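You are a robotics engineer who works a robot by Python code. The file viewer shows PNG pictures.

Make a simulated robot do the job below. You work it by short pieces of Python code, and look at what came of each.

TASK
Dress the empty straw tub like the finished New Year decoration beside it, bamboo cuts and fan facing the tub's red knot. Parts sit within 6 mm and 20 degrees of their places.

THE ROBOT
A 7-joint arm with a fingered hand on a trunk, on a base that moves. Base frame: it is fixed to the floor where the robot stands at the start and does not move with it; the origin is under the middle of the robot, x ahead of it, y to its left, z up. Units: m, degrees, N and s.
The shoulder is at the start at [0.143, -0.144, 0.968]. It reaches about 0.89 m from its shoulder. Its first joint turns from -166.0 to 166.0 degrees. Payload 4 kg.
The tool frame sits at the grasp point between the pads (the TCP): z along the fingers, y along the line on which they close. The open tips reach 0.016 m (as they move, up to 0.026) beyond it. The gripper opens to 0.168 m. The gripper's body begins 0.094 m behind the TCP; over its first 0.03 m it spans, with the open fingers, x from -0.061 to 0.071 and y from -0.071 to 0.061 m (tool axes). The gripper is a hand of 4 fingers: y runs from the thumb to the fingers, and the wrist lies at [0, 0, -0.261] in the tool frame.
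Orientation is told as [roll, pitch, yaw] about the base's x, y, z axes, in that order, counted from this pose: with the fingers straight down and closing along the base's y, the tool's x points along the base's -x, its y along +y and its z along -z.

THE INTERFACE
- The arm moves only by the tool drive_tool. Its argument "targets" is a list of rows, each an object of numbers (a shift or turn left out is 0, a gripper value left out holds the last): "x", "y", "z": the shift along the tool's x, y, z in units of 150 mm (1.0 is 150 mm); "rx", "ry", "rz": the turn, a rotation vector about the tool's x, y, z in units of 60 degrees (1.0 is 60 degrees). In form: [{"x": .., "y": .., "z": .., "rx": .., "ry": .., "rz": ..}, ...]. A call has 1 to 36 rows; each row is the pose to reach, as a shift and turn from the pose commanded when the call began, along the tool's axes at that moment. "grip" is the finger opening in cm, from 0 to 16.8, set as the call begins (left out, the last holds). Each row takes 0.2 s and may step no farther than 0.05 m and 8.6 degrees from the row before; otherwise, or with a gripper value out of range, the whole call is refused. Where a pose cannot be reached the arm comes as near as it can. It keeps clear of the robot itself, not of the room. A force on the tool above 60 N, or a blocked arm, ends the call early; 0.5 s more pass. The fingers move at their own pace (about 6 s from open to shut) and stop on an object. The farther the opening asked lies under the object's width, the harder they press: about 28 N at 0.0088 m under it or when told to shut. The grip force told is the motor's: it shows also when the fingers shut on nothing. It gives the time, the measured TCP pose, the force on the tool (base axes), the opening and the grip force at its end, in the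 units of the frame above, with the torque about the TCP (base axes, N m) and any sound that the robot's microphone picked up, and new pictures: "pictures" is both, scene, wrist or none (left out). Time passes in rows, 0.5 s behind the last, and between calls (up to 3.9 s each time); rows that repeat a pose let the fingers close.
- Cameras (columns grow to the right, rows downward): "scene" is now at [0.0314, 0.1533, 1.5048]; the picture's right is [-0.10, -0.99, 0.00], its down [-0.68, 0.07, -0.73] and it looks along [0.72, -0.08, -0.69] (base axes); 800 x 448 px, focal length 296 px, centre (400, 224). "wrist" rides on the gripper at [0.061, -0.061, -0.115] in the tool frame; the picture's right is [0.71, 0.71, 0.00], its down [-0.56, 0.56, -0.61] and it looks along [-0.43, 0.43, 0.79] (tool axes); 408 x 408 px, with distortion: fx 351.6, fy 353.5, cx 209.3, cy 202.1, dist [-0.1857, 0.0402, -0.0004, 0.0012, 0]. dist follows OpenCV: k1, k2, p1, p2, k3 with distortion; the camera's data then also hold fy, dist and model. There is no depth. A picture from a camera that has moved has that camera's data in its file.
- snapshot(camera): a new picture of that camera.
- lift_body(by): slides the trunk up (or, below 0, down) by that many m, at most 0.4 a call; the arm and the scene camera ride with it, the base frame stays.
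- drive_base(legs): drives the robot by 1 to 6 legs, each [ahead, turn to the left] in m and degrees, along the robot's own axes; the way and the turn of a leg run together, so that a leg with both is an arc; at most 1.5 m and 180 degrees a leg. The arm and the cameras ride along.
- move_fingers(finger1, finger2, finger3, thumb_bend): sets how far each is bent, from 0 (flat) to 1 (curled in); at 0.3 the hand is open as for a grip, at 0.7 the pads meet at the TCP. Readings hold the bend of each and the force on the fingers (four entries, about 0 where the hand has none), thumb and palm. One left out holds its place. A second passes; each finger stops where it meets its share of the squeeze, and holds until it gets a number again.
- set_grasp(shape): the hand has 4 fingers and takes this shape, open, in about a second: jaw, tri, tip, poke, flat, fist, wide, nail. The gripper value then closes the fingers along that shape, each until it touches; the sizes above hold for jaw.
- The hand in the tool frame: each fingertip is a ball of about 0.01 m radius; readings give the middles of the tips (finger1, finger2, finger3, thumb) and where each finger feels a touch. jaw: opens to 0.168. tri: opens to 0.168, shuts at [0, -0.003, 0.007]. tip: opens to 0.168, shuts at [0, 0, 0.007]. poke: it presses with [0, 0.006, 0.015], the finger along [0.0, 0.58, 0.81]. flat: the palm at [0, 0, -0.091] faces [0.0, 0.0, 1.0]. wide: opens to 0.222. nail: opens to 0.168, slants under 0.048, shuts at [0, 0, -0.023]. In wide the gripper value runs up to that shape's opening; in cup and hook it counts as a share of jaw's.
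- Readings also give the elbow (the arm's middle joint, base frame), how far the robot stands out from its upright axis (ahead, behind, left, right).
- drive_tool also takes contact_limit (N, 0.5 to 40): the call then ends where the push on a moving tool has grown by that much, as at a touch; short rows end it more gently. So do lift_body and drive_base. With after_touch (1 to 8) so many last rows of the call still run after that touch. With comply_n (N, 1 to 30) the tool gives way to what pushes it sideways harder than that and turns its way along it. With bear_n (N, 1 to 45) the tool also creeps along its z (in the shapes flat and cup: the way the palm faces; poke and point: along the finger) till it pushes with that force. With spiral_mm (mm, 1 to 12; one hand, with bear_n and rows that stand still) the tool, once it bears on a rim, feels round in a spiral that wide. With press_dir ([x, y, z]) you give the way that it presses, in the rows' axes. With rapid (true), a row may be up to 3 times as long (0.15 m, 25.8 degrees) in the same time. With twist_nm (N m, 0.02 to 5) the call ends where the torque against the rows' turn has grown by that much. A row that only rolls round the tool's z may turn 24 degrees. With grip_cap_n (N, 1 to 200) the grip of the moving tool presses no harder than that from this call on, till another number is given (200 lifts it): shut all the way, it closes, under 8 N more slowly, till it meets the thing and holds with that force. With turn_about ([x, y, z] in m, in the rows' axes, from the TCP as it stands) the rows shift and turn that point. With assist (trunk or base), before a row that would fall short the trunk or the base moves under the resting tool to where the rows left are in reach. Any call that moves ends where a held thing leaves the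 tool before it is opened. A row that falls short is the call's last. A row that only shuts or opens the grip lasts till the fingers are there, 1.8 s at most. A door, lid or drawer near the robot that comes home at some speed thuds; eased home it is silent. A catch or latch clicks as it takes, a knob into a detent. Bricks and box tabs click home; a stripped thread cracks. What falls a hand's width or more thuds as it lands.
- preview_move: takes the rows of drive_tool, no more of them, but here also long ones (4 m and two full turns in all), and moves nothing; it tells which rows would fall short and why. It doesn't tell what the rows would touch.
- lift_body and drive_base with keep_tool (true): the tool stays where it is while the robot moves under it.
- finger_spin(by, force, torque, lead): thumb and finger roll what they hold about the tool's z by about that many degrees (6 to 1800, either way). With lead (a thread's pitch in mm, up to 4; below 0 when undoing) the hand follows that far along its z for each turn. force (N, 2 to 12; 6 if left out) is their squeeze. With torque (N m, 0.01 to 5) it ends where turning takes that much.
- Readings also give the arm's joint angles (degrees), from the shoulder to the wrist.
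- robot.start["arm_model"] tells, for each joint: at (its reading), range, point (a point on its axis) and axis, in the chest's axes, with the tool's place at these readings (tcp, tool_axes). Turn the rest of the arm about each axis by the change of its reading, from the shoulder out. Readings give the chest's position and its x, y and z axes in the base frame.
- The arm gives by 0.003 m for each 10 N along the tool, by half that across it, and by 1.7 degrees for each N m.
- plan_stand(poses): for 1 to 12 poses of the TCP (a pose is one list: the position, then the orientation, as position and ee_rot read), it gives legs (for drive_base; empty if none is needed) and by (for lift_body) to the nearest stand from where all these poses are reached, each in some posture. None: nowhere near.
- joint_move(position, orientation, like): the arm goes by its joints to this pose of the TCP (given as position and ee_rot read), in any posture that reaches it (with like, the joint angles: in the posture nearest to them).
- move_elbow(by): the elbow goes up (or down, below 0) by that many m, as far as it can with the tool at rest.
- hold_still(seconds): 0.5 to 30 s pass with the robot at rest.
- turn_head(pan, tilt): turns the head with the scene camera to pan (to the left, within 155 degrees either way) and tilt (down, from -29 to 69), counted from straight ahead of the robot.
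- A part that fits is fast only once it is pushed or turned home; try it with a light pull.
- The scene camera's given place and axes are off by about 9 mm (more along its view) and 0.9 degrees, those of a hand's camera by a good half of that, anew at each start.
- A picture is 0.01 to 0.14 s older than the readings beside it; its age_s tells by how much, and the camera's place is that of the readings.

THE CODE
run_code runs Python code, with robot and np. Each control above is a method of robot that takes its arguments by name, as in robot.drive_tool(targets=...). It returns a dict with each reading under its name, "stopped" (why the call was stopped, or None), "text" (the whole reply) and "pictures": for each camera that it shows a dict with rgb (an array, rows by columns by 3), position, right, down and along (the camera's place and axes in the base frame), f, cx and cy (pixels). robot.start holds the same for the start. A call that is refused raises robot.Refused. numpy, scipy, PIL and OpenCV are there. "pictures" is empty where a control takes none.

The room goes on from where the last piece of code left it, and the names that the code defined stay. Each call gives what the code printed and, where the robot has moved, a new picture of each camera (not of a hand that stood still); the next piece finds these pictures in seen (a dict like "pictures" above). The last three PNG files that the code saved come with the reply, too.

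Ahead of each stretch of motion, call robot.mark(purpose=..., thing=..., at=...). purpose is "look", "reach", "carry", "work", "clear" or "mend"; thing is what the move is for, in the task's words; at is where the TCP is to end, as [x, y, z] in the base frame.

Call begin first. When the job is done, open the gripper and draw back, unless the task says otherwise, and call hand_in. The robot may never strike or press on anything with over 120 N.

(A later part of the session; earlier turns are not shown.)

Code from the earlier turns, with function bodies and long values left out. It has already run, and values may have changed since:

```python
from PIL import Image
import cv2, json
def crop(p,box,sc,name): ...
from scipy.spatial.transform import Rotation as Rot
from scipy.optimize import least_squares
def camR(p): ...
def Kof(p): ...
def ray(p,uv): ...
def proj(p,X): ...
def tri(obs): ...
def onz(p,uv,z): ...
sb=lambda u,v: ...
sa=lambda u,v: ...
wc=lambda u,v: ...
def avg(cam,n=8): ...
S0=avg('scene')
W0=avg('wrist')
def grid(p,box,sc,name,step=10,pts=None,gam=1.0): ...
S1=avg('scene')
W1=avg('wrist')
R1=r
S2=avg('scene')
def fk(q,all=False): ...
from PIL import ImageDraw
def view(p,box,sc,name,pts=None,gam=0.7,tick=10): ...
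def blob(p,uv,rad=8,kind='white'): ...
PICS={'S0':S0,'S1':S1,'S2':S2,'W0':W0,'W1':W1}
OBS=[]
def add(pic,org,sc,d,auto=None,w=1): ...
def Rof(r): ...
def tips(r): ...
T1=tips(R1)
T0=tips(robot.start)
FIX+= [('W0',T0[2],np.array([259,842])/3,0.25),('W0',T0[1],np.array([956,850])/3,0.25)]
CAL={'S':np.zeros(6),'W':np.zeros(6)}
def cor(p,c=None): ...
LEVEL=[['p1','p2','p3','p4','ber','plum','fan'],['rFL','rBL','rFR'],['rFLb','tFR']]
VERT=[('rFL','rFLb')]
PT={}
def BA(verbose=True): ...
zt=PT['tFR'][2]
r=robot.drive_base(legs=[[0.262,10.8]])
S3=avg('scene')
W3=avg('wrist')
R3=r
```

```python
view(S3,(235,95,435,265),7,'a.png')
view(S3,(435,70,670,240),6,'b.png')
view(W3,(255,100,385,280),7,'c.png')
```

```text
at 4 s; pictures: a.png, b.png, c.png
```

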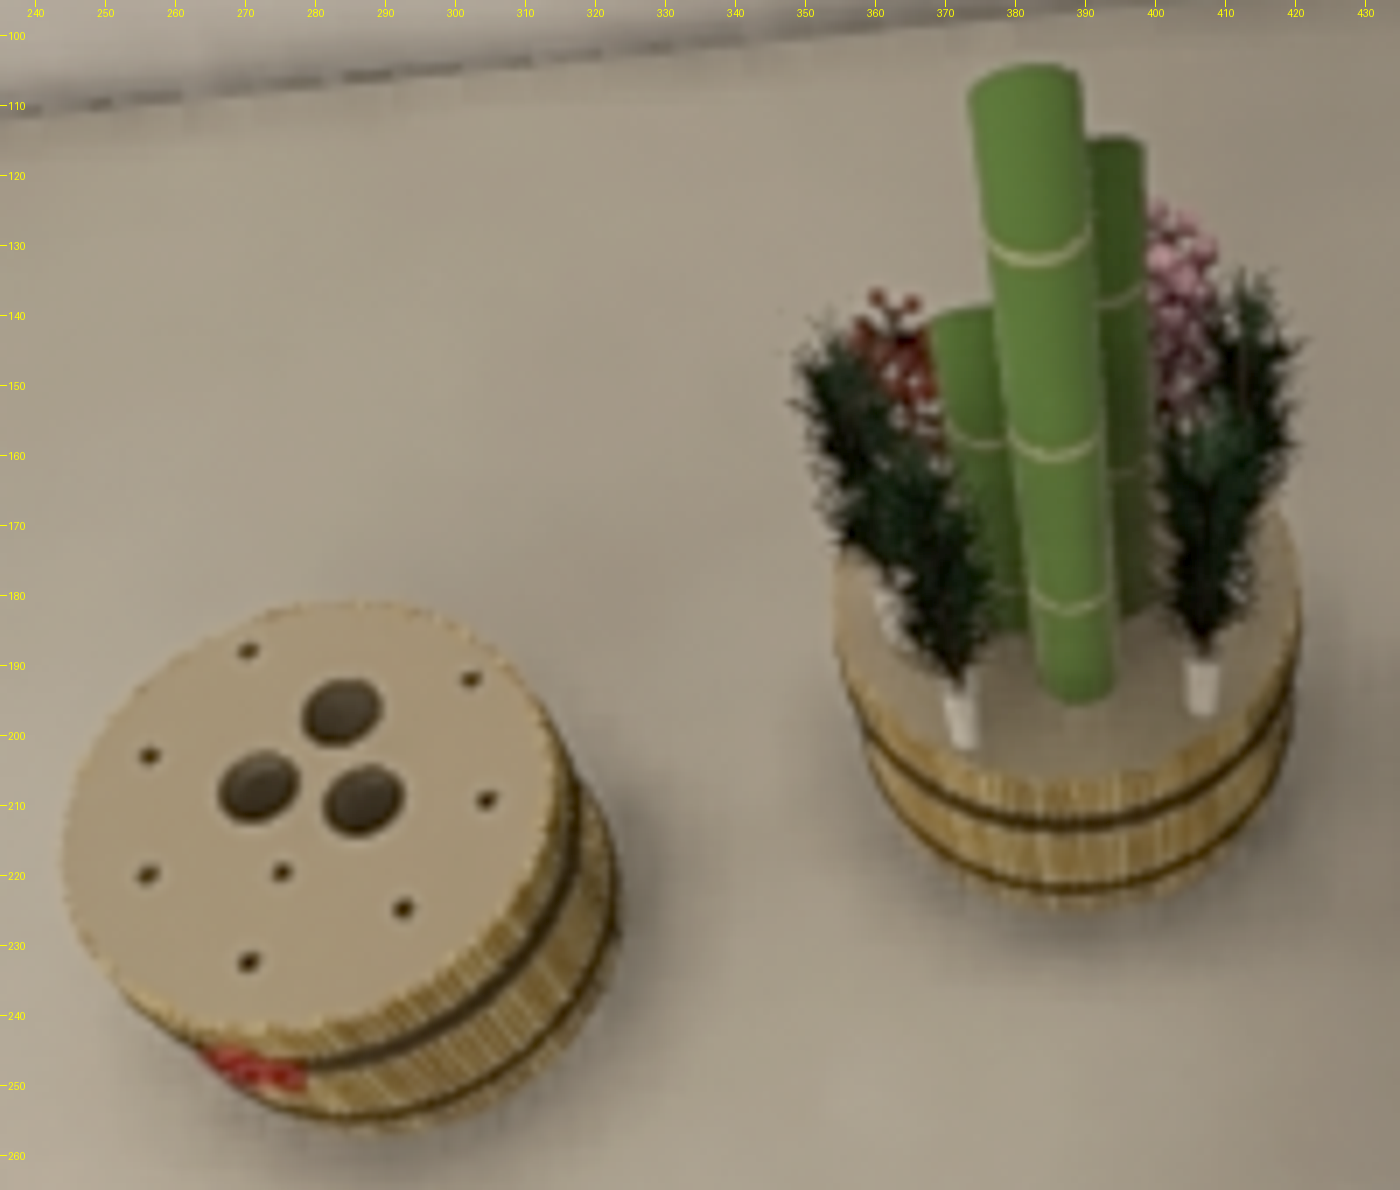

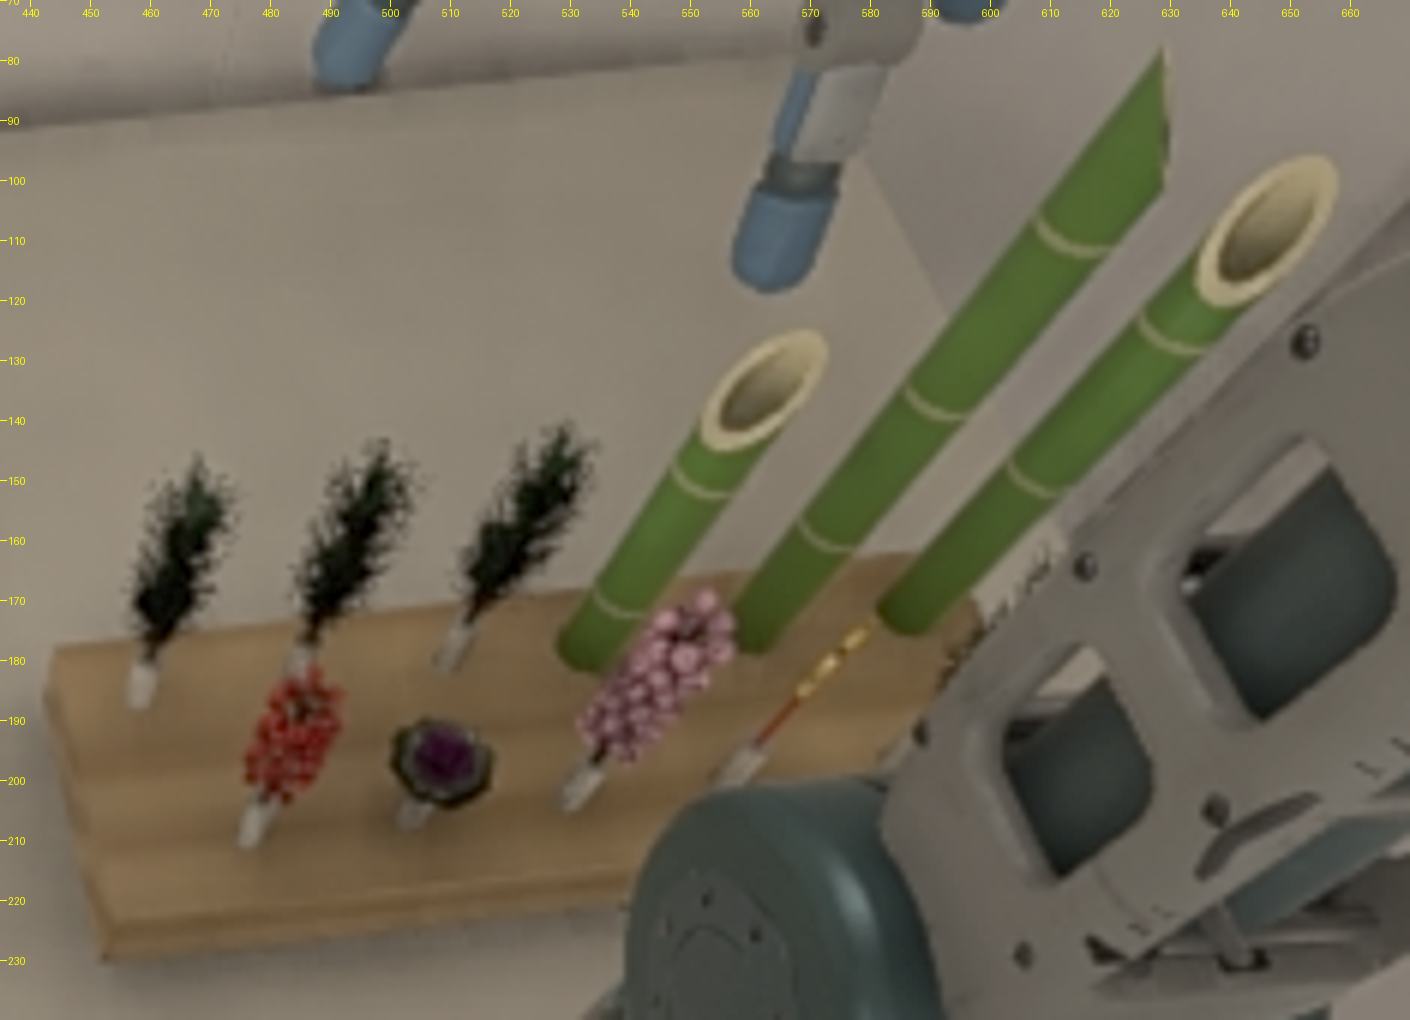

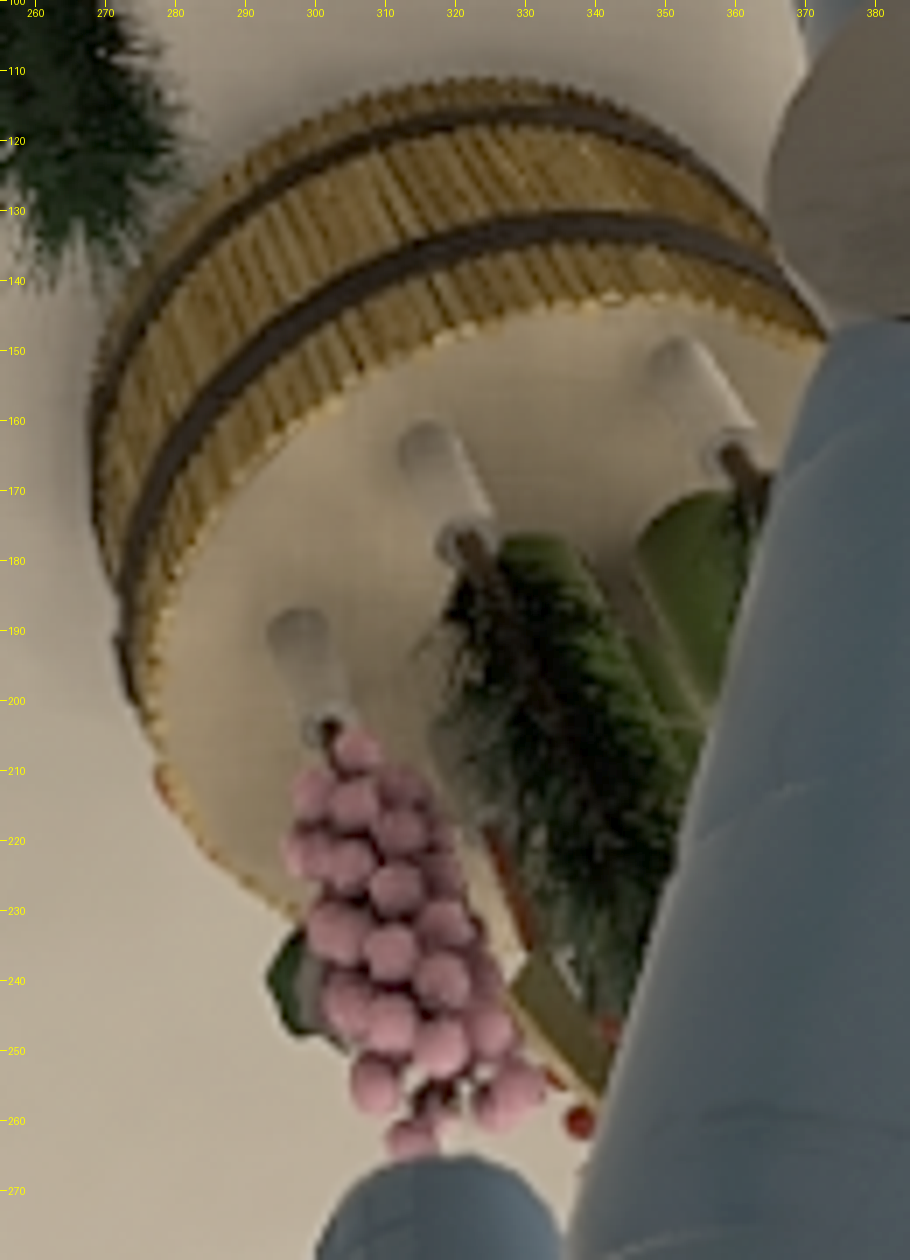

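```python
H3=dict(hBL=(248,651),hBR=(471,680),hL=(150,756),hR=(487,800),hPlum=(148,875),hBer=(403,909),hFan=(282,873),hKale=(249,962))
HB=dict(hTall=(342,713),hMid=(259,788),hShort=(364,801))
def darkblob(p,uv,rad):
    rgb=p['rgb'].astype(float);x0=int(uv[0])-rad;y0=int(uv[1])-rad
    sub=cv2.resize(rgb[y0:y0+2*rad+1,x0:x0+2*rad+1],None,fx=6,fy=6,interpolation=cv2.INTER_CUBIC).mean(2)
    c=(int((uv[1]-y0)*6),int((uv[0]-x0)*6))
    w=sub[c[0]-15:c[0]+16,c[1]-15:c[1]+16];k=np.unravel_index(w.argmin(),w.shape);c=(c[0]-15+k[0],c[1]-15+k[1])
    hi=np.percentile(sub,80);th=sub[c]+(hi-sub[c])*0.6
    n,l=cv2.connectedComponents((sub<th).astype(np.uint8));m=l==l[c]
    ys,xs=np.nonzero(m);return np.array([x0+(xs.mean()+.5)/6,y0+(ys.mean()+.5)/6]),m.sum()/36
for n,uv in {**H3,**HB}.items():
    q=np.array([235,95])+np.array(uv)/7;rad=10 if n in HB else 5
    q,a=darkblob(S3,q,rad);OBS.append(('S3',n,q,2));X=onz(cor(S3),q,0.84)
    for pc in ('S0','S1','S2'):
        g=proj(cor(PICS[pc]),X)[0];q2,a2=darkblob(PICS[pc],g,rad);OBS.append((pc,n,q2,2))
    print(n,q,a,q2-g)
add('S3',(435,70),6,dict(p1=(143,686),ber=(254,826),p3=(454,647),plum=(583,787)))
add('S3',(435,70),6,dict(rFL=(111,928),rFLb=(102,962),rBL=(54,648)),w=.6)
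add('W3',(0,0),3,dict(rFL=(995,132)),w=.8)
add('S3',(235,95),7,dict(mBR=(1202,688),mBL=(961,720)))
add('S0',(300,145),8,dict(mBR=(524,755),mBL=(284,815)))
add('W3',(255,100),7,dict(mBR=(704,407),mR=(447,495),mP=(312,680)))
add('W1',(0,80),4,dict(mBR=(1076,768),mR=(972,809),mP=(940,875)))
add('W0',(0,0),3,dict(mBR=(820,890),mR=(736,923),mP=(712,970)))
LEVEL=[['p1','p2','p3','p4','ber','plum','fan'],['rFL','rBL','rFR'],['rFLb','tFR'],list(H3)+list(HB),['mBR','mBL','mR','mP']]
BA()
```

```text
hBL [270.498 188.039] 5.75 [-0.427  -1.2084]
hBR [302.3366 192.1081] 5.611111111111111 [-0.5338 -1.0971]
hL [256.4087 203.0353] 5.777777777777778 [-0.3572 -1.2937]
hR [304.5879 209.3224] 6.138888888888889 [-0.4208 -1.2034]
hPlum [256.1812 220.0236] 6.666666666666667 [-0.4369 -1.3353]
hBer [292.6905 224.9042] 6.694444444444445 [-0.466  -1.1753]
hFan [275.3383 219.6785] 6.083333333333333 [-0.3567 -1.3154]
hKale [270.6331 232.4974] 7.166666666666667 [-0.5489 -1.1198]
hTall [283.7938 196.9282] 90.41666666666667 [-0.4291 -1.2059]
hMid [272.025  207.6879] 93.66666666666667 [-0.4202 -1.31  ]
hShort [286.925  209.5859] 94.47222222222223 [-0.3994 -1.1978]
S0 e [ 0.1  0.4 -0.2 -0.7  0.5  0.5] p1(0.0,0.2) ber(0.3,0.1) p3(0.0,-0.6) plum(0.1,0.1) fan(-0.2,0.4) p4(0.1,-0.1) rFL(0.2,0.2) rFLb(-0.1,0.5) rBL(-0.0,-0.3) rFR(0.1,0.2) hBL(0.1,-0.0) hBR(-0.0,0.0) hL(0.1,-0.0) hR(-0.0,-0.0) hPlum(-0.0,0.0) hBer(-0.0,0.0) hFan(0.1,-0.0) hKale(-0.0,0.0) hTall(0.0,0.0) hMid(-0.0,-0.0) hShort(-0.0,0.0) mBR(-0.1,-0.2) mBL(-0.2,0.2)
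S1 e [ 0.3  0.3 -0.3 -0.1  0.5  0.1] p1(0.0,-0.1) ber(0.1,0.1) p3(0.2,-0.2) plum(0.3,-0.1) fan(-0.3,-0.1) p4(-0.1,-0.3) rFL(0.2,0.1) rFLb(-0.1,0.2) rBL(-0.1,0.3) rFR(0.1,0.3) tFR(0.0,0.2) hBL(0.0,0.0) hBR(0.1,0.1) hL(-0.0,0.0) hR(0.1,-0.1) hPlum(-0.1,0.0) hBer(-0.1,0.0) hFan(-0.0,0.0) hKale(-0.1,0.0) hTall(0.0,-0.1) hMid(0.0,-0.0) hShort(0.0,-0.0) fix(-0.2,0.6) fix(0.5,0.6) fix(-0.3,0.4)
S2 e [-0.1  0.1  0.2 -0.1 -0.5 -0.5] p1(0.2,-0.1) ber(-0.3,-0.1) p3(0.1,-0.3) plum(-0.2,0.3) fan(0.0,-0.1) p4(-0.0,0.4) rFL(0.2,0.4) rFLb(-0.0,-0.1) rBL(-0.2,0.1) rFR(-0.2,-0.5) tFR(-0.0,-0.2) hBL(-0.0,0.0) hBR(0.0,-0.1) hL(-0.1,0.0) hR(-0.0,0.0) hPlum(0.1,0.0) hBer(0.1,-0.1) hFan(-0.1,0.1) hKale(0.1,-0.1) hTall(-0.0,0.0) hMid(0.0,0.1) hShort(-0.0,-0.0) fix(-0.2,0.0) fix(0.5,-0.2)
S3 e [-0.2 -0.7  0.3  1.  -0.5 -0.1] hBL(-0.1,0.0) hBR(-0.1,-0.0) hL(0.0,-0.0) hR(-0.0,0.0) hPlum(0.1,-0.1) hBer(0.0,0.0) hFan(0.0,-0.0) hKale(-0.0,0.0) hTall(-0.0,0.0) hMid(0.0,-0.0) hShort(0.0,0.0) p1(-0.3,-0.0) ber(0.1,-0.2) p3(-0.0,0.2) plum(-0.2,-0.0) rFL(0.6,-0.3) rFLb(-0.0,0.7) rBL(0.0,0.3) mBR(-0.2,-0.5) mBL(0.2,-0.1)
W0 e [-0.2 -0.   0.2  0.2 -0.2  0.3] ber(0.3,-0.2) p3(0.3,-0.2) plum(-0.1,0.2) fan(-0.0,-0.0) p2(0.1,-0.2) rFL(0.1,-0.2) rFLb(-0.3,1.3) mBR(0.0,-0.3) mR(-0.1,-0.1) mP(-0.5,0.3) fix(0.4,0.7) fix(-1.2,0.7)
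W1 e [-0.1  0.4 -0.3 -0.6 -0.2 -0.2] ber(0.1,0.5) p3(0.3,0.0) plum(-0.3,-0.1) fan(-0.3,-0.4) p2(-0.1,0.2) rFL(-0.0,0.8) rFLb(-0.6,0.5) rBL(-0.7,0.2) mBR(0.3,-0.9) mR(0.1,0.2) mP(0.3,0.2)
W3 e [ 0.4 -0.4 -0.   0.4  0.4 -0.1] rFL(0.0,0.3) mBR(0.1,-0.2) mR(0.0,-0.1) mP(0.2,-0.2)
{'S': array([ 0.006 ,  0.0086,  0.0149, -0.0126, -0.0154,  0.0216]), 'W': array([ 0.0024, -0.0002, -0.0042,  0.0036,  0.0038, -0.0076])} [0.0021 0.0018 0.002  0.0031 0.0028 0.0027 0.0015 0.0014 0.0017 0.004  0.005  0.0031]
ber [0.6306 0.0062 0.7995] [0.0021 0.0013 0.0024]
fan [ 0.6743 -0.2152  0.7997] [0.0025 0.0017 0.0024]
hBL [0.6331 0.5646 0.8453] [0.0032 0.0028 0.0031]
hBR [0.6254 0.476  0.8453] [0.003  0.0024 0.003 ]
hBer [0.5289 0.4798 0.8453] [0.0026 0.0023 0.003 ]
hFan [0.5409 0.5276 0.8453] [0.0027 0.0025 0.003 ]
hKale [0.5049 0.5306 0.8453] [0.0026 0.0025 0.003 ]
hL [0.5858 0.5898 0.8453] [0.003  0.0029 0.0031]
hMid [0.5745 0.545  0.8453] [0.0029 0.0026 0.0031]
hPlum [0.5371 0.5765 0.8454] [0.0028 0.0028 0.0031]
hR [0.5744 0.459  0.8453] [0.0028 0.0022 0.003 ]
hShort [0.5711 0.5047 0.8453] [0.0028 0.0024 0.003 ]
hTall [0.6079 0.522  0.8453] [0.003  0.0026 0.0031]
mBL [0.6084 0.2844 0.8633] [0.0023 0.0017 0.0025]
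mBR [0.6276 0.1988 0.8633] [0.0021 0.0014 0.0024]
mP [0.7235 0.2164 0.8632] [0.0023 0.0018 0.0025]
mR [0.6807 0.1894 0.8633] [0.0022 0.0016 0.0025]
p1 [0.7023 0.0561 0.7996] [0.0025 0.0014 0.0024]
p2 [ 0.7171 -0.0187  0.7996] [0.0026 0.0015 0.0024]
p3 [ 0.7317 -0.0915  0.7994] [0.0026 0.0015 0.0024]
p4 [ 0.6891 -0.2947  0.7996] [0.0028 0.002  0.0024]
plum [ 0.6587 -0.1424  0.7996] [0.0023 0.0015 0.0024]
rBL [0.7305 0.0957 0.7848] [0.0028 0.0016 0.0025]
rFL [0.5831 0.0674 0.7848] [0.0021 0.0014 0.0025]
rFLb [0.5831 0.0672 0.7405] [0.0021 0.0014 0.0028]
rFR [ 0.6679 -0.3717  0.7848] [0.0032 0.0026 0.0025]
tFR [ 0.5633 -0.4937  0.7405] [0.0032 0.0034 0.0029]
at 4 s; pictures: none, as the robot has not moved
```

```python
def height(p,uv,xy):
    o,v=ray(cor(p),uv);s=((np.array(xy[:2])-o[:2])@v[:2])/(v[:2]@v[:2]);X=o+s*v
    return round(X[2],4),round(float(np.cross(v[:2],X[:2]-np.array(xy[:2]))/np.linalg.norm(v[:2])),4)
f=lambda u,v:(390+u/6,140+v/6)
for n,uv in dict(p1=(124,412),p2=(261,380),p3=(395,357),p4=(802,375),ber=(247,555),plum=(522,457),fan=(650,485)).items(): print(n,height(S1,f(*uv),PT[n]))
g=lambda u,v:(u/4,80+v/4)
PT['kale']=(PT['ber']+PT['plum'])/2
for n,uv in [('p1',(708,850)),('p2',(532,772)),('p3',(338,690)),('p2',(575,550)),('p2',(580,533)),('p2',(586,488)),('ber',(742,605)),('ber',(752,470)),('ber',(708,550)),('ber',(796,550)),('plum',(345,450)),('plum',(405,283)),('plum',(327,350)),('plum',(420,385)),('kale',(588,392)),('kale',(528,385)),('kale',(650,390)),('fan',(200,222)),('fan',(158,283)),('fan',(168,253)),('fan',(241,169)),('p2',(510,640)),('p2',(598,665))]: print(n,uv,height(W1,g(*uv),PT[n]))
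print('kale',tri([(cor(W1),g(587,392)),(cor(S3),(435+444/6,70+759/6)),(cor(S1),f(372,623))]))
# bamboo cut outlines
def cutfit(obs,x0):
    def res(x):
        out=[];th=np.linspace(0,2*np.pi,200)
        P=np.c_[x[0]+x[4]*np.cos(th+x[3]),x[1]+x[4]*np.sin(th+x[3]),x[2]-x[5]*x[4]*np.cos(th)]
        for p,pts in obs:
            q=proj(cor(p),P).astype(np.float32)
            out+=[cv2.pointPolygonTest(q,(float(a),float(b)),True) for a,b in pts]
        return out
    s=least_squares(res,x0,x_scale=[.01,.01,.01,1,.01,1],diff_step=1e-4);return s.x,np.std(s.fun)
def cutpts(p,uv,rad):
    x0=int(uv[0])-rad;y0=int(uv[1])-rad
    sub=cv2.resize(p['rgb'][y0:y0+2*rad+1,x0:x0+2*rad+1].astype(float),None,fx=6,fy=6,interpolation=cv2.INTER_CUBIC)
    f=sub[...,0]+sub[...,1];bg=np.median(f);m=(f>bg+(f.max()-bg)*0.25).astype(np.uint8)
    n,l,st,_=cv2.connectedComponentsWithStats(m);k=1+st[1:,4].argmax()
    h=cv2.convexHull(np.argwhere(l==k)[:,::-1].astype(np.int32))[:,0]
    return (h+.5)/6+[x0,y0]
x,e=cutfit([(S3,cutpts(S3,(562.5,135),14)),(S2,cutpts(S2,(485,56),13)),(S1,cutpts(S1,(477.5,191),11)),(S0,cutpts(S0,(481,177),11))],[0.746,-0.165,0.95,np.pi,0.016,1.5]);print(x,np.degrees(x[3]),e);BS=x
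x,e=cutfit([(S3,cutpts(S3,(646,108.5),15)),(S2,np.array([(898,192),(908,206),(935,196),(965,160),(977,125),(973,112)])/6+[390,0])],[0.776,-0.313,1.02,np.pi,0.016,1.5]);print(x,np.degrees(x[3]),e);BM=x
print('tall tip',tri([(cor(S3),(435+1167/6,70+42/6)),(cor(S1),f(696,35)),(cor(S0),(460+352/7,120+62/7))]))
print('tall base',onz(cor(S2),(390+627/6,607/6),0.785),'mid base',onz(cor(S2),(390+758/6,573/6),0.785),onz(cor(S3),(435+912/6,70+610/6),0.785),'short',onz(cor(S3),(435+590/6,70+645/6),0.785))
print('model tall tip',tri([(cor(S3),(235+1025/7,95+66/7)),(cor(S0),(300+268/8,145+70/8))]))
```

```text
p1 (np.float64(0.954), 0.0011)
p2 (np.float64(0.9536), 0.0033)
p3 (np.float64(0.9484), 0.0022)
p4 (np.float64(0.9468), 0.0036)
ber (np.float64(0.9172), 0.0)
plum (np.float64(0.9366), 0.0053)
fan (np.float64(0.8951), -0.0014)
p1 (708, 850) (np.float64(0.9471), -0.0002)
p2 (532, 772) (np.float64(0.9468), 0.0026)
p3 (338, 690) (np.float64(0.9479), 0.0028)
p2 (575, 550) (np.float64(0.8257), 0.0007)
p2 (580, 533) (np.float64(0.8144), 0.0012)
p2 (586, 488) (np.float64(0.7838), -0.0005)
ber (742, 605) (np.float64(0.9067), -0.002)
ber (752, 470) (np.float64(0.8278), -0.0022)
ber (708, 550) (np.float64(0.8792), -0.016)
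ber (796, 550) (np.float64(0.8756), 0.0164)
plum (345, 450) (np.float64(0.9295), 0.0036)
plum (405, 283) (np.float64(0.8309), -0.0025)
plum (327, 350) (np.float64(0.8885), -0.0156)
plum (420, 385) (np.float64(0.8838), 0.0171)
kale (588, 392) (np.float64(0.8364), 0.0)
kale (528, 385) (np.float64(0.8439), -0.0221)
kale (650, 390) (np.float64(0.8272), 0.0227)
fan (200, 222) (np.float64(0.8561), 0.0001)
fan (158, 283) (np.float64(0.8963), 0.0014)
fan (168, 253) (np.float64(0.8807), -0.0019)
fan (241, 169) (np.float64(0.8145), -0.0001)
p2 (510, 640) (np.float64(0.8858), -0.0162)
p2 (598, 665) (np.float64(0.8891), 0.019)
kale (array([ 0.645 , -0.0682,  0.8385]), [0.0014, 0.0004, 0.0018])
[ 0.7407 -0.1597  0.9666  2.1233  0.0155  1.4062] 121.6579941507652 0.32710712369102424
[ 0.7759 -0.321   1.0201  2.6399  0.0152  1.4596] 151.2537519357935 0.20051394325890454
tall tip (array([ 0.7692, -0.2301,  1.101 ]), [0.0009, 0.001, 0.0014])
tall base [ 0.7577 -0.2404  0.785 ] mid base [ 0.7728 -0.3192  0.785 ] [ 0.774  -0.3196  0.785 ] short [ 0.7452 -0.1628  0.785 ]
model tall tip (array([0.6209, 0.2386, 1.1515]), [0.0004, 0.0004])
at 4 s; pictures: none, as the robot has not moved
```

```python
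from scipy.interpolate import PchipInterpolator
from scipy.ndimage import gaussian_filter1d
def Ryaw(psi): return Rot.from_euler('z',psi,degrees=True).as_matrix()@np.diag([-1.,1,-1])
ST={'P':np.array(r['position']),'R':Rof(r),'r':r}
def yawof(R): return np.degrees(np.arctan2(-R[1,0],-R[0,0]))
def rows_of(Ps,Rs):
    out=[]
    for P,R in zip(Ps,Rs):
        d=ST['R'].T@(P-ST['P'])/0.15;rv=np.degrees(Rot.from_matrix(ST['R'].T@R).as_rotvec())/60
        out.append(dict(zip(('x','y','z','rx','ry','rz'),map(float,np.r_[d,rv]))))
    return out
def plan(wps,step=0.04,rnd=0.025,nmin=3,acc=0.012):
    """wps: list of (x,y,z,psi or R). Rounded polyline, eased ends."""
    P=np.array([ST['P']]+[w[:3] for w in wps],float);Rs=[ST['R']]+[w[3] if np.ndim(w[3]) else Ryaw(w[3]) for w in wps]
    ang=np.array([np.degrees(Rot.from_matrix(a.T@b).magnitude()) for a,b in zip(Rs,Rs[1:])])
    seg=np.maximum(np.maximum(np.linalg.norm(np.diff(P,axis=0),axis=1),ang/7.5*step),1e-5);s=np.r_[0,np.cumsum(seg)];L=s[-1]
    N=400;u=np.linspace(0,L,N);Q=Rot.from_matrix(Rs).as_quat()
    for i in range(1,len(Q)):
        if Q[i]@Q[i-1]<0: Q[i]*=-1
    D=np.array([np.interp(u,s,c) for c in np.c_[P,Q].T]).T
    if len(wps)>1 and rnd>0:
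        ext=np.r_[2*D[0]-D[:0:-1],D,2*D[-1]-D[-2::-1]];D=gaussian_filter1d(ext,min(rnd/2/L*N,60),axis=0)[N-1:2*N-1]
    n=nmin
    while True:
        v=np.minimum(step,acc*np.minimum(np.arange(1,n+1)-.4,np.arange(n,0,-1)-.4))
        if v.sum()>=L: break
        n+=1
    t=np.cumsum(v)/v.sum()*L;E=np.array([np.interp(t,u,c) for c in D.T]).T
    return E[:,:3],Rot.from_quat(E[:,3:]).as_matrix()
def brief(r):
    print('t',r['time'],'P',r['position'],'rot',r['ee_rot'],'F',r['wrist_force'],'T',r['wrist_torque'],'gap',r['finger_gap'],'gf',r['gripper_force'],'ff',r['finger forces'],'\n  q',r['joint angles'],'elbow',r['elbow'],'trunk',r['trunk travel left (down, up)'],'stopped',r['stopped'],'cmd',ST['P'])
    known=('time','position','ee_rot','wrist_','finger','gripper','shape','bend','joint','elbow','trunk','robot x','stands','chest','head')
    for l in r['text'].split('\n'):
        if not l.startswith(known): print('  >',l)
def run(Ps,Rs,check=True,**kw):
    rows=rows_of(Ps,Rs)
    if check:
        t=robot.preview_move(targets=rows)['text']
        if 'would fall short' in t and 'none' not in t.split('\n')[0].lower(): raise RuntimeError(t)
    r=robot.drive_tool(targets=rows,**kw)
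    if r['stopped'] or 'bear_n' in kw or 'comply_n' in kw: ST['P']=np.array(r['position']);ST['R']=Rof(r)
    else: ST['P']=np.array(Ps[-1]);ST['R']=np.array(Rs[-1])
    ST['r']=r;brief(r);return r
def go(wps,step=0.04,rnd=0.025,nmin=3,acc=0.012,**kw): return run(*plan(wps,step,rnd,nmin,acc),**kw)
def stay(n=1,**kw): return run([ST['P']]*n,[ST['R']]*n,check=False,**kw)
NP=[4]
RD={'3':R3}
def shoot():
    k=str(NP[0]);NP[0]+=1;PICS['S'+k]=avg('scene');PICS['W'+k]=avg('wrist');RD[k]=ST['r'];print('pics',k);return PICS['S'+k],PICS['W'+k]
Ps,Rs=plan([(0.645,-0.068,1.06,-25),(0.645,-0.068,0.985,-34)],step=0.02)
print(len(Ps),robot.preview_move(targets=rows_of(Ps,Rs))['text'])
robot.mark(purpose='reach',thing='ornamental kale',at=[0.645,-0.068,0.848])
r=run(Ps,Rs,check=False,grip=6.5)
S,W=shoot();print(r['fingertips'])
view(S,(435,40,670,240),5,'a.png');view(W,(0,0,408,408),3,'b.png',tick=20)
```

```text
12 every row is in reach
fingertips at the last pose, as now bent (base frame): [[0.569, -0.015, 0.978], [0.698, 0.01, 0.978], [0.723, -0.119, 0.978], [0.594, -0.145, 0.978]]
t 7.2 P [0.6451, -0.0673, 0.9857] rot [-0.2, 0.1, -33.7] F [-0.3, 0.3, -0.1] T [-0.01, 0.02, 0.0] gap 0.0641 gf 0.1 ff [0.1, 0.0, 0.0, 0.0, 0.0, 0.0] 
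  q [68.7, -67.0, -11.3, 133.0, -0.1, 58.5, -47.2] elbow [0.3857, -0.1082, 1.3673] trunk [-0.586, 0.004] stopped None cmd [ 0.645 -0.068  0.985]
pics 4
[[0.0418, 0.0002, 0.0074], [-0.0003, 0.0417, 0.0069], [-0.042, -0.0005, 0.0071], [-0.0004, -0.0421, 0.0068]]
at 7 s; pictures: scene, wrist, a.png, b.png
```

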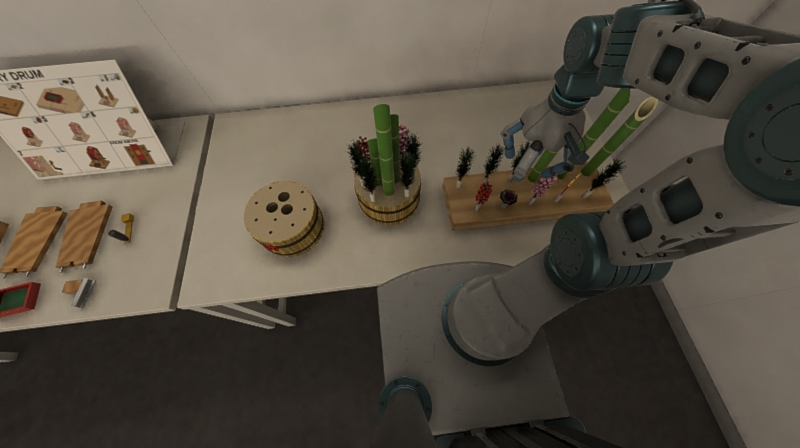

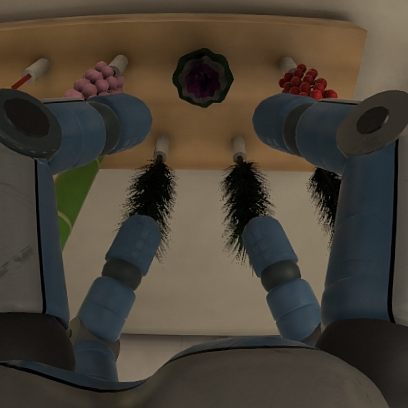

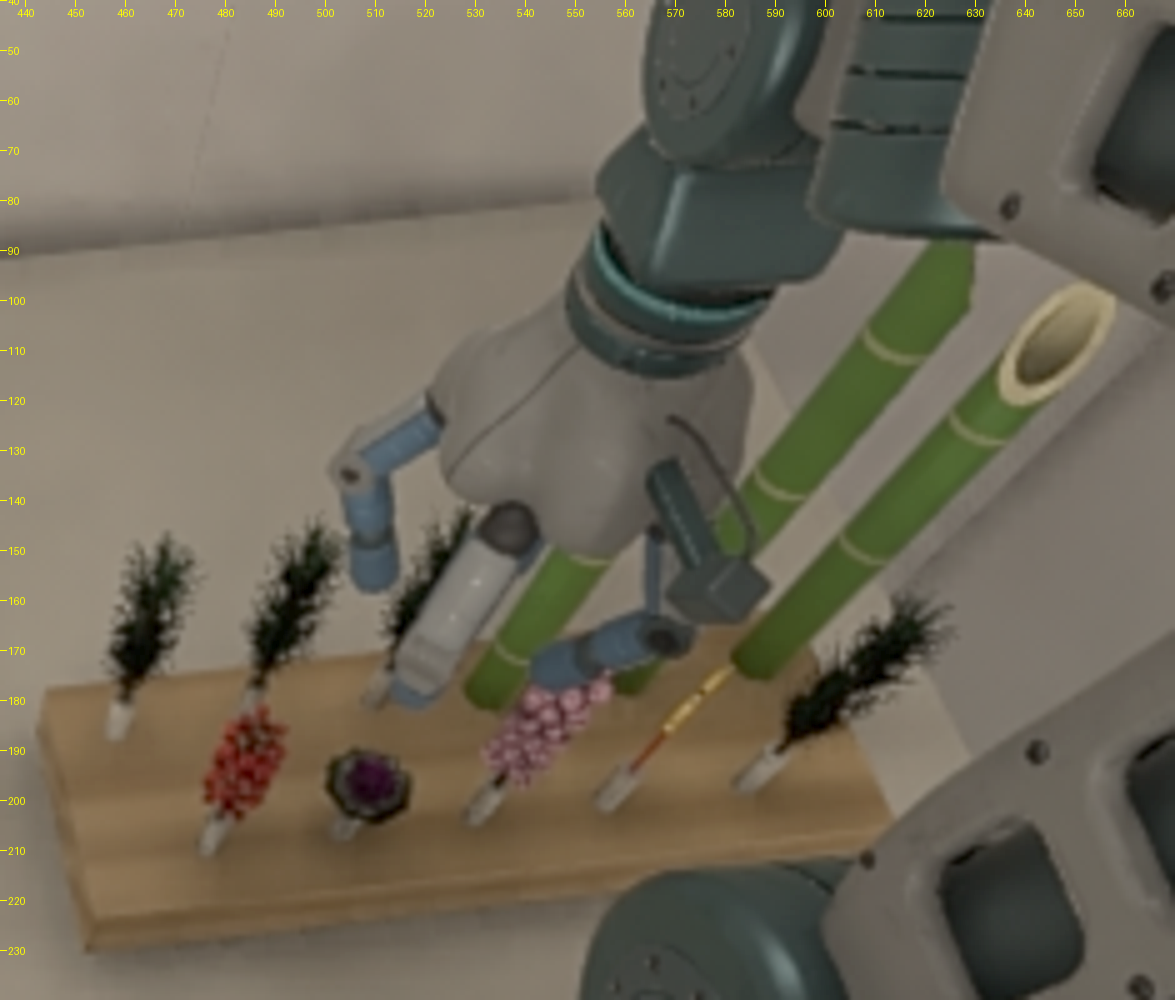

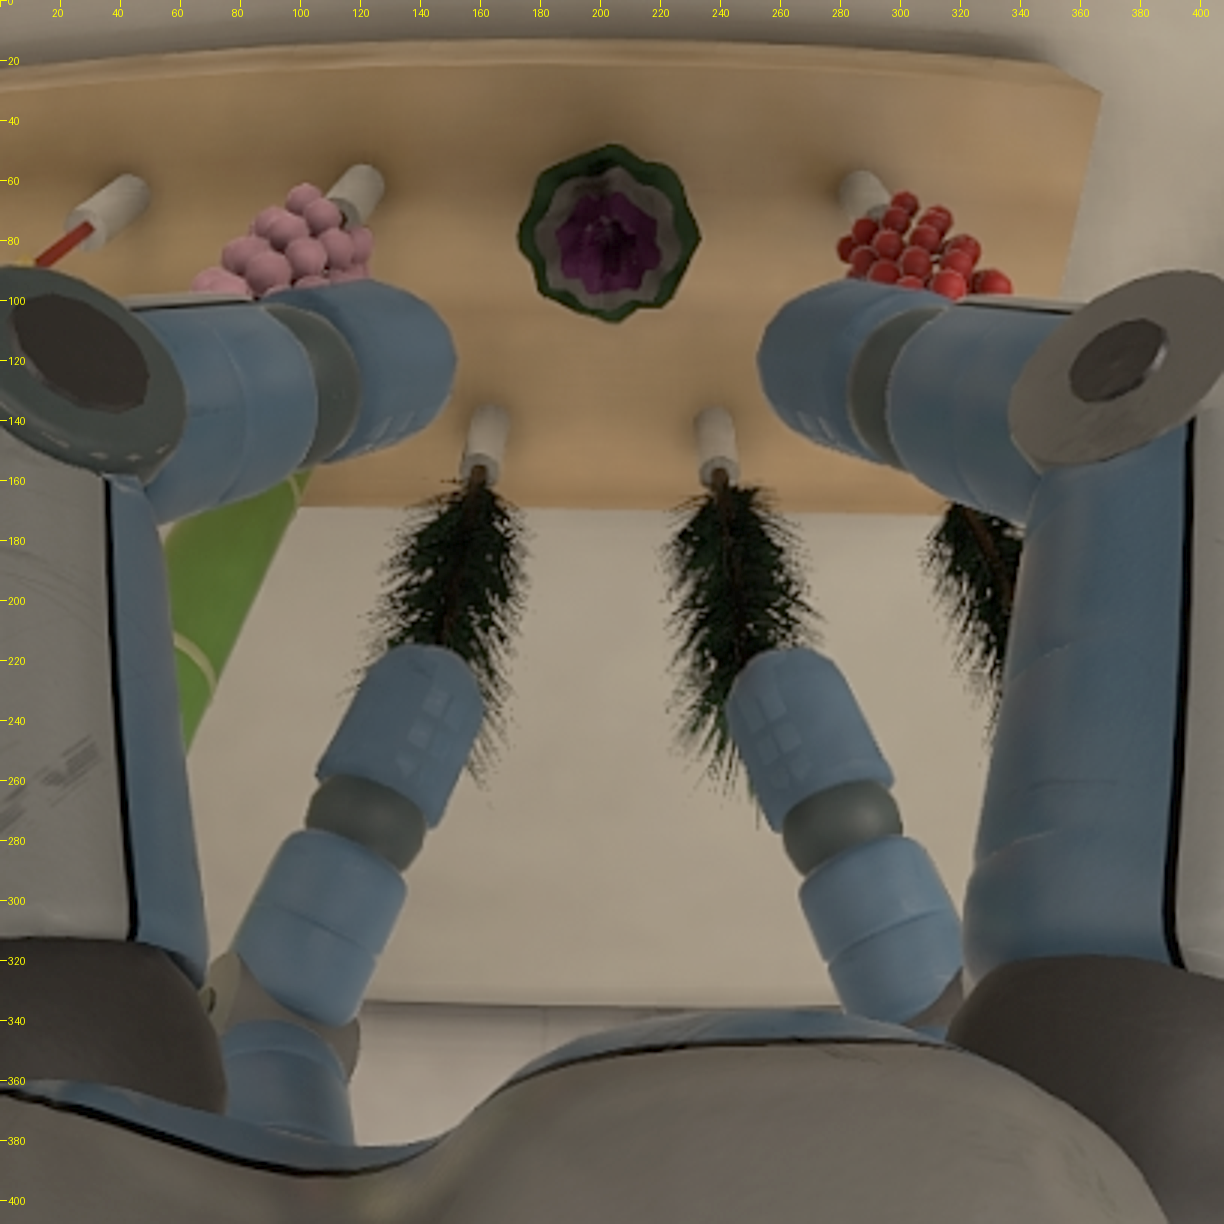

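```python
add('W4',(0,0),3,dict(p2=(717,447),p3=(485,446),fan=(109,212),plum=(353,199),ber=(869,205),kale=(608,235)))
add('W4',(0,0),3,dict(rFL=(1102,92),rFLb=(1050,64)),w=.8)
add('S4',(435,40),5,dict(fan=(617,789),p4=(760,769),plum=(486,806),ber=(213,839),p1=(119,722),kale=(369,784)))
add('W1',(0,80),4,dict(kale=(588,390)));add('S1',(390,140),6,dict(kale=(371,625)))
T4=tips(RD['4'])
for i,uv in {0:(830,358),3:(384,358),2:(429,698),1:(784,702)}.items(): FIX.append(('W4',T4[i],np.array(uv)/3,0.25))
BA()
def toolray(p,r,uv):
    o,v=ray(cor(p),uv);R=Rof(r);return R.T@(o-r['position']),R.T@v
for nm,p_,r_,uv,ax,val in [('f1 6.5',W,RD['4'],(1120,360),1,-0.013),('th 6.5',W,RD['4'],(80,358),0,0.013),('f1 open',W3,R3,(1213,335),1,-0.013)]:
    o,v=toolray(p_,r_,np.array(uv)/3);print(nm,o+v*(val-o[ax])/v[ax])
X,e=tri([(cor(W),(80/3,358/3)),(cor(S),(435+661/5,40+638/5))]);print(Rof(RD['4']).T@(X-RD['4']['position']),e)
for uv in [(349,474),(436,413)]:
    o,v=toolray(S,RD['4'],np.array([435,40])+np.array(uv)/5);print(o+v*((0.013 if uv[0]==349 else 0)-o[0])/v[0])
o,v=toolray(S,RD['4'],(435+512/5,40+528/5));print([o+v*(z-o[2])/v[2] for z in (-0.09,-0.1)])
```

```text
S0 e [ 0.1  0.5 -0.2 -0.9  0.5  0.2] p1(0.1,0.2) ber(0.4,0.1) p3(0.1,-0.7) plum(-0.0,0.1) fan(-0.1,0.5) p4(0.1,-0.2) rFL(0.1,0.1) rFLb(-0.2,0.5) rBL(-0.0,-0.3) rFR(0.1,0.2) hBL(0.1,-0.0) hBR(-0.0,0.0) hL(0.1,-0.0) hR(-0.0,-0.0) hPlum(-0.0,0.0) hBer(-0.0,0.0) hFan(0.1,-0.0) hKale(-0.0,0.0) hTall(0.0,0.0) hMid(-0.0,-0.0) hShort(-0.0,0.0) mBR(-0.1,-0.2) mBL(-0.2,0.2)
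S1 e [ 0.2  0.6 -0.4 -0.5  0.5 -0.1] p1(0.1,-0.1) ber(0.2,0.0) p3(0.2,-0.3) plum(0.2,-0.1) fan(-0.2,-0.1) p4(-0.1,-0.5) rFL(0.2,0.0) rFLb(-0.2,0.1) rBL(-0.1,0.3) rFR(0.1,0.3) tFR(0.0,0.1) hBL(0.0,0.0) hBR(0.1,0.1) hL(-0.0,0.0) hR(0.1,-0.1) hPlum(-0.1,0.0) hBer(-0.1,0.0) hFan(-0.0,0.0) hKale(-0.0,0.0) hTall(0.0,-0.1) hMid(0.0,-0.0) hShort(0.0,-0.0) kale(0.2,0.3) fix(-0.3,0.6) fix(0.3,0.7) fix(-0.5,0.5)
S2 e [-0.2 -0.   0.5 -0.2 -0.7 -0.1] p1(0.2,-0.1) ber(-0.2,-0.1) p3(0.1,-0.3) plum(-0.3,0.3) fan(0.1,0.0) p4(-0.1,0.3) rFL(0.1,0.3) rFLb(-0.1,-0.1) rBL(-0.2,0.1) rFR(-0.2,-0.5) tFR(-0.0,-0.1) hBL(-0.0,0.0) hBR(0.0,-0.1) hL(-0.1,0.0) hR(-0.0,0.0) hPlum(0.1,0.0) hBer(0.1,-0.1) hFan(-0.1,0.0) hKale(0.1,-0.1) hTall(-0.0,0.0) hMid(0.0,0.1) hShort(-0.0,-0.0) fix(-0.3,0.1) fix(0.3,0.0)
S3 e [ 0.  -0.6  0.2  0.9 -0.2  0.1] hBL(-0.0,0.0) hBR(-0.1,-0.0) hL(0.0,-0.0) hR(-0.0,0.0) hPlum(0.0,-0.1) hBer(0.0,0.0) hFan(0.0,-0.0) hKale(-0.0,0.0) hTall(-0.0,0.0) hMid(0.0,-0.0) hShort(0.0,0.0) p1(-0.2,0.1) ber(0.2,-0.1) p3(0.0,0.1) plum(-0.3,0.0) rFL(0.6,-0.3) rFLb(-0.0,0.7) rBL(0.0,0.3) mBR(-0.2,-0.5) mBL(0.2,-0.1)
S4 e [-0.1 -0.4 -0.1  0.7 -0.1 -0. ] fan(0.1,-0.2) p4(0.1,0.2) plum(-0.3,-0.1) ber(-0.0,-0.4) p1(-0.1,-0.1) kale(0.3,0.5)
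W0 e [-0.2 -0.1 -0.1 -0.2 -0.6  0.2] ber(0.2,-0.3) p3(-0.1,-0.1) plum(-0.1,0.3) fan(-0.3,-0.4) p2(0.2,0.3) rFL(0.3,0.0) rFLb(-0.2,1.4) mBR(-0.0,-0.3) mR(-0.1,-0.0) mP(-0.4,0.3) fix(1.6,-0.6) fix(0.3,-0.8)
W1 e [-0.2  0.5 -0.5 -0.7 -0.3 -0.2] ber(0.1,0.4) p3(-0.1,0.0) plum(-0.2,-0.1) fan(-0.5,-0.9) p2(0.0,0.5) rFL(0.1,0.9) rFLb(-0.5,0.5) rBL(-0.8,0.3) mBR(0.3,-0.9) mR(0.1,0.2) mP(0.3,0.2) kale(0.2,0.2)
W3 e [ 0.5 -0.9 -0.2  0.9  0.5 -0.1] rFL(0.3,0.1) mBR(0.1,-0.3) mR(-0.0,-0.1) mP(0.1,-0.2)
W4 e [-0.1  0.4  0.7  0.1  0.4  0.1] p2(-0.3,-0.3) p3(0.7,-0.4) fan(0.8,0.1) plum(-0.7,-0.2) ber(0.2,-0.1) kale(0.1,0.6) rFL(-0.3,-0.1) rFLb(-0.0,0.1) fix(0.2,1.9) fix(-3.1,2.0) fix(-1.9,-0.4) fix(0.3,-0.3)
{'S': array([ 0.0053,  0.0096,  0.0161, -0.0094, -0.013 ,  0.0223]), 'W': array([ 0.0019,  0.0009, -0.0037,  0.0047,  0.0029, -0.0072])} [0.0018 0.0015 0.0017 0.0022 0.0021 0.0024 0.001  0.0009 0.0013 0.0027 0.0029 0.0026]
ber [0.6307 0.0047 0.8015] [0.001  0.0008 0.0015]
fan [ 0.6737 -0.2162  0.802 ] [0.001  0.0009 0.0016]
hBL [0.6345 0.5622 0.8459] [0.0026 0.0022 0.0026]
hBR [0.6267 0.4738 0.846 ] [0.0024 0.0019 0.0026]
hBer [0.5302 0.4777 0.8459] [0.0021 0.0019 0.0026]
hFan [0.5422 0.5253 0.846 ] [0.0022 0.0021 0.0026]
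hKale [0.5063 0.5284 0.8459] [0.0021 0.0021 0.0026]
hL [0.5871 0.5873 0.846 ] [0.0025 0.0023 0.0026]
hMid [0.5758 0.5426 0.846 ] [0.0023 0.0021 0.0026]
hPlum [0.5385 0.5741 0.846 ] [0.0023 0.0023 0.0026]
hR [0.5757 0.4569 0.8459] [0.0022 0.0018 0.0026]
hShort [0.5724 0.5025 0.8459] [0.0023 0.002  0.0026]
hTall [0.6092 0.5197 0.8459] [0.0024 0.0021 0.0026]
kale [ 0.6442 -0.0691  0.8395] [0.0011 0.0006 0.0019]
mBL [0.6092 0.2827 0.8643] [0.0016 0.0013 0.0018]
mBR [0.6284 0.1974 0.8644] [0.0013 0.0011 0.0018]
mP [0.724  0.2148 0.8642] [0.0015 0.0014 0.0018]
mR [0.6814 0.1881 0.8643] [0.0014 0.0013 0.0018]
p1 [0.7023 0.0545 0.8017] [0.0013 0.0009 0.0016]
p2 [ 0.7175 -0.0194  0.8016] [0.0012 0.0009 0.0016]
p3 [ 0.732  -0.093   0.8015] [0.0012 0.0008 0.0016]
p4 [ 0.6896 -0.2957  0.8016] [0.0014 0.0012 0.0016]
plum [ 0.6586 -0.143   0.8018] [0.001  0.0008 0.0015]
rBL [0.7308 0.094  0.7868] [0.0018 0.0012 0.0018]
rFL [0.5836 0.0663 0.7868] [0.0011 0.0009 0.0017]
rFLb [0.5836 0.066  0.7424] [0.0011 0.001  0.002 ]
rFR [ 0.6679 -0.3726  0.7868] [0.0023 0.0019 0.0018]
tFR [ 0.5634 -0.4945  0.7424] [0.0023 0.0026 0.0021]
f1 6.5 [ 0.0684 -0.013  -0.0505]
th 6.5 [ 0.013  -0.0676 -0.0493]
f1 open [ 0.0725 -0.013  -0.0567]
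[ 0.0109 -0.0677 -0.0464] [0.0003, 0.0003]
[ 0.013   0.0687 -0.05  ]
[ 0.      0.0495 -0.0849]
[array([ 0.0395, -0.0001, -0.09  ]), array([ 0.0496, -0.0008, -0.1   ])]
at 7 s; pictures: none, as the robot has not moved
```

```python
def handpts(gap):
    B=np.array([0.043,-0.093]);T=np.array([gap/2+0.01,0.007]);L1,L2=0.05,0.063
    d=np.linalg.norm(T-B);a=(L1**2-L2**2+d*d)/(2*d);h=np.sqrt(max(L1**2-a*a,0));u=(T-B)/d;K=B+a*u+h*np.array([u[1],-u[0]])
    pr=[(B+(K-B)*t,0.013) for t in np.linspace(0,1,6)]+[(K,0.015)]+[(K+(T-K)*t,0.0105) for t in np.linspace(0,1,8)]+[(np.array([0.037,-0.11]),0.02),(np.array([0.033,-0.13]),0.02)]
    out=[]
    for c,s in [(1,0),(0,1),(-1,0),(0,-1)]: out+=[(q[0]*c,q[0]*s,q[1],rr) for q,rr in pr]
    out+=[(0,0,-0.135,0.044),(0,0,-0.16,0.04),(0,0,-0.2,0.042),(0,0,-0.26,0.065),(0.066,-0.066,-0.125,0.02),(0.04,-0.04,-0.14,0.012)]
    return np.array(out)
ZR,ZT=0.7865,0.8465
DIM=dict(p1=(.163,.018),p2=(.163,.018),p3=(.163,.018),p4=(.163,.018),ber=(.125,.016),plum=(.148,.017),kale=(.065,.022),fan=(.11,.004),short=(.197,.015),mid=(.257,.015),tall=(.316,.015))
RACK={n:PT[n][:2].copy() for n in ('p1','p2','p3','p4','ber','plum','kale','fan')};RACK.update(short=np.array([0.7452,-0.1645]),tall=np.array([0.758,-0.2415]),mid=np.array([0.774,-0.3205]))
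LOC={n:(v,ZR) for n,v in RACK.items()};FANYAW=[228.]
def obstacles(skip=()):
    O={}
    for n,(xy,z0) in LOC.items():
        if n in skip: continue
        h,rr=DIM[n];l=[(xy[0],xy[1],z0+z,rr if (z>0.04 or n in('short','mid','tall')) else 0.006) for z in np.linspace(0,h-rr,25)]
        if n=='fan':
            a=np.radians(FANYAW[0]+90);l+=[(xy[0]+0.045*np.sin(t)*np.cos(a),xy[1]+0.045*np.sin(t)*np.sin(a),z0+0.063+0.045*np.cos(t),0.003) for t in np.linspace(-.75,.75,9)]
        O[n]=np.array(l)
    O['model']=np.array([(x,y,z,rr) for x,y,h,rr in [(0.609,0.283,.163,.018),(0.628,0.197,.163,.018),(0.681,0.188,.163,.018),(0.653,0.313,.163,.018),(0.637,0.244,.316,.015),(0.676,0.231,.257,.015),(0.724,0.215,.15,.018),(0.703,0.308,.13,.018)] for z in np.linspace(ZT,ZT+h-rr,20)])
    return O
def clear(P,R,gap,skip=(),held=None,lim=0.02):
    if np.ndim(R)==0: R=Ryaw(R)
    Hh=handpts(gap)
    if held: Hh=np.r_[Hh,[(0,0,z,held[1]) for z in np.linspace(0,held[0]-held[1],20)]]
    X=np.array(P)+Hh[:,:3]@R.T;out={}
    for n,O in obstacles(skip).items():
        d=(np.linalg.norm(X[:,None]-O[None,:,:3],axis=2)-Hh[:,3:4]-O[None,:,3]).min()
        if d<lim: out[n]=round(float(d),4)
    return out
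def pathclear(Ps,Rs,gap,skip=(),held=None,lim=0.04):
    out={};Ps=np.r_[[ST['P']],Ps];Rs=np.r_[[ST['R']],Rs]
    for i in range(len(Ps)-1):
        for t in (0.33,0.66,1):
            for n,d in clear(Ps[i]*(1-t)+Ps[i+1]*t,Rs[i+1],gap,skip,held,lim).items(): out[n]=min(out.get(n,1),d)
    return out
print(clear((0.6445,-0.069,0.84),-35.5,0.06,['kale']))
r=go([(0.6445,-0.0692,0.840,-35.5)],step=0.025,acc=0.008,grip=5.8)
S,W=shoot()
view(S,(455,130,575,240),8,'a.png');view(W,(0,0,408,408),3,'b.png',tick=20,pts=proj(cor(W),np.r_[tips(r),[tips(r).mean(0)]]))
```

```text
{'p2': 0.0011, 'p3': 0.0028}
t 9.4 P [0.645, -0.0688, 0.8399] rot [0.0, -0.1, -35.5] F [0.0, 0.0, -0.4] T [0.0, -0.02, 0.01] gap 0.0573 gf 0.0 ff [0.0, 0.1, 0.0, 0.0, 0.1, 0.0] 
  q [79.1, -79.0, 17.2, 136.1, 0.0, 26.6, -43.9] elbow [0.4866, -0.0963, 1.3384] trunk [-0.586, 0.004] stopped None cmd [ 0.6445 -0.0692  0.84  ]
pics 5
at 9 s; pictures: scene, wrist, a.png, b.png
```

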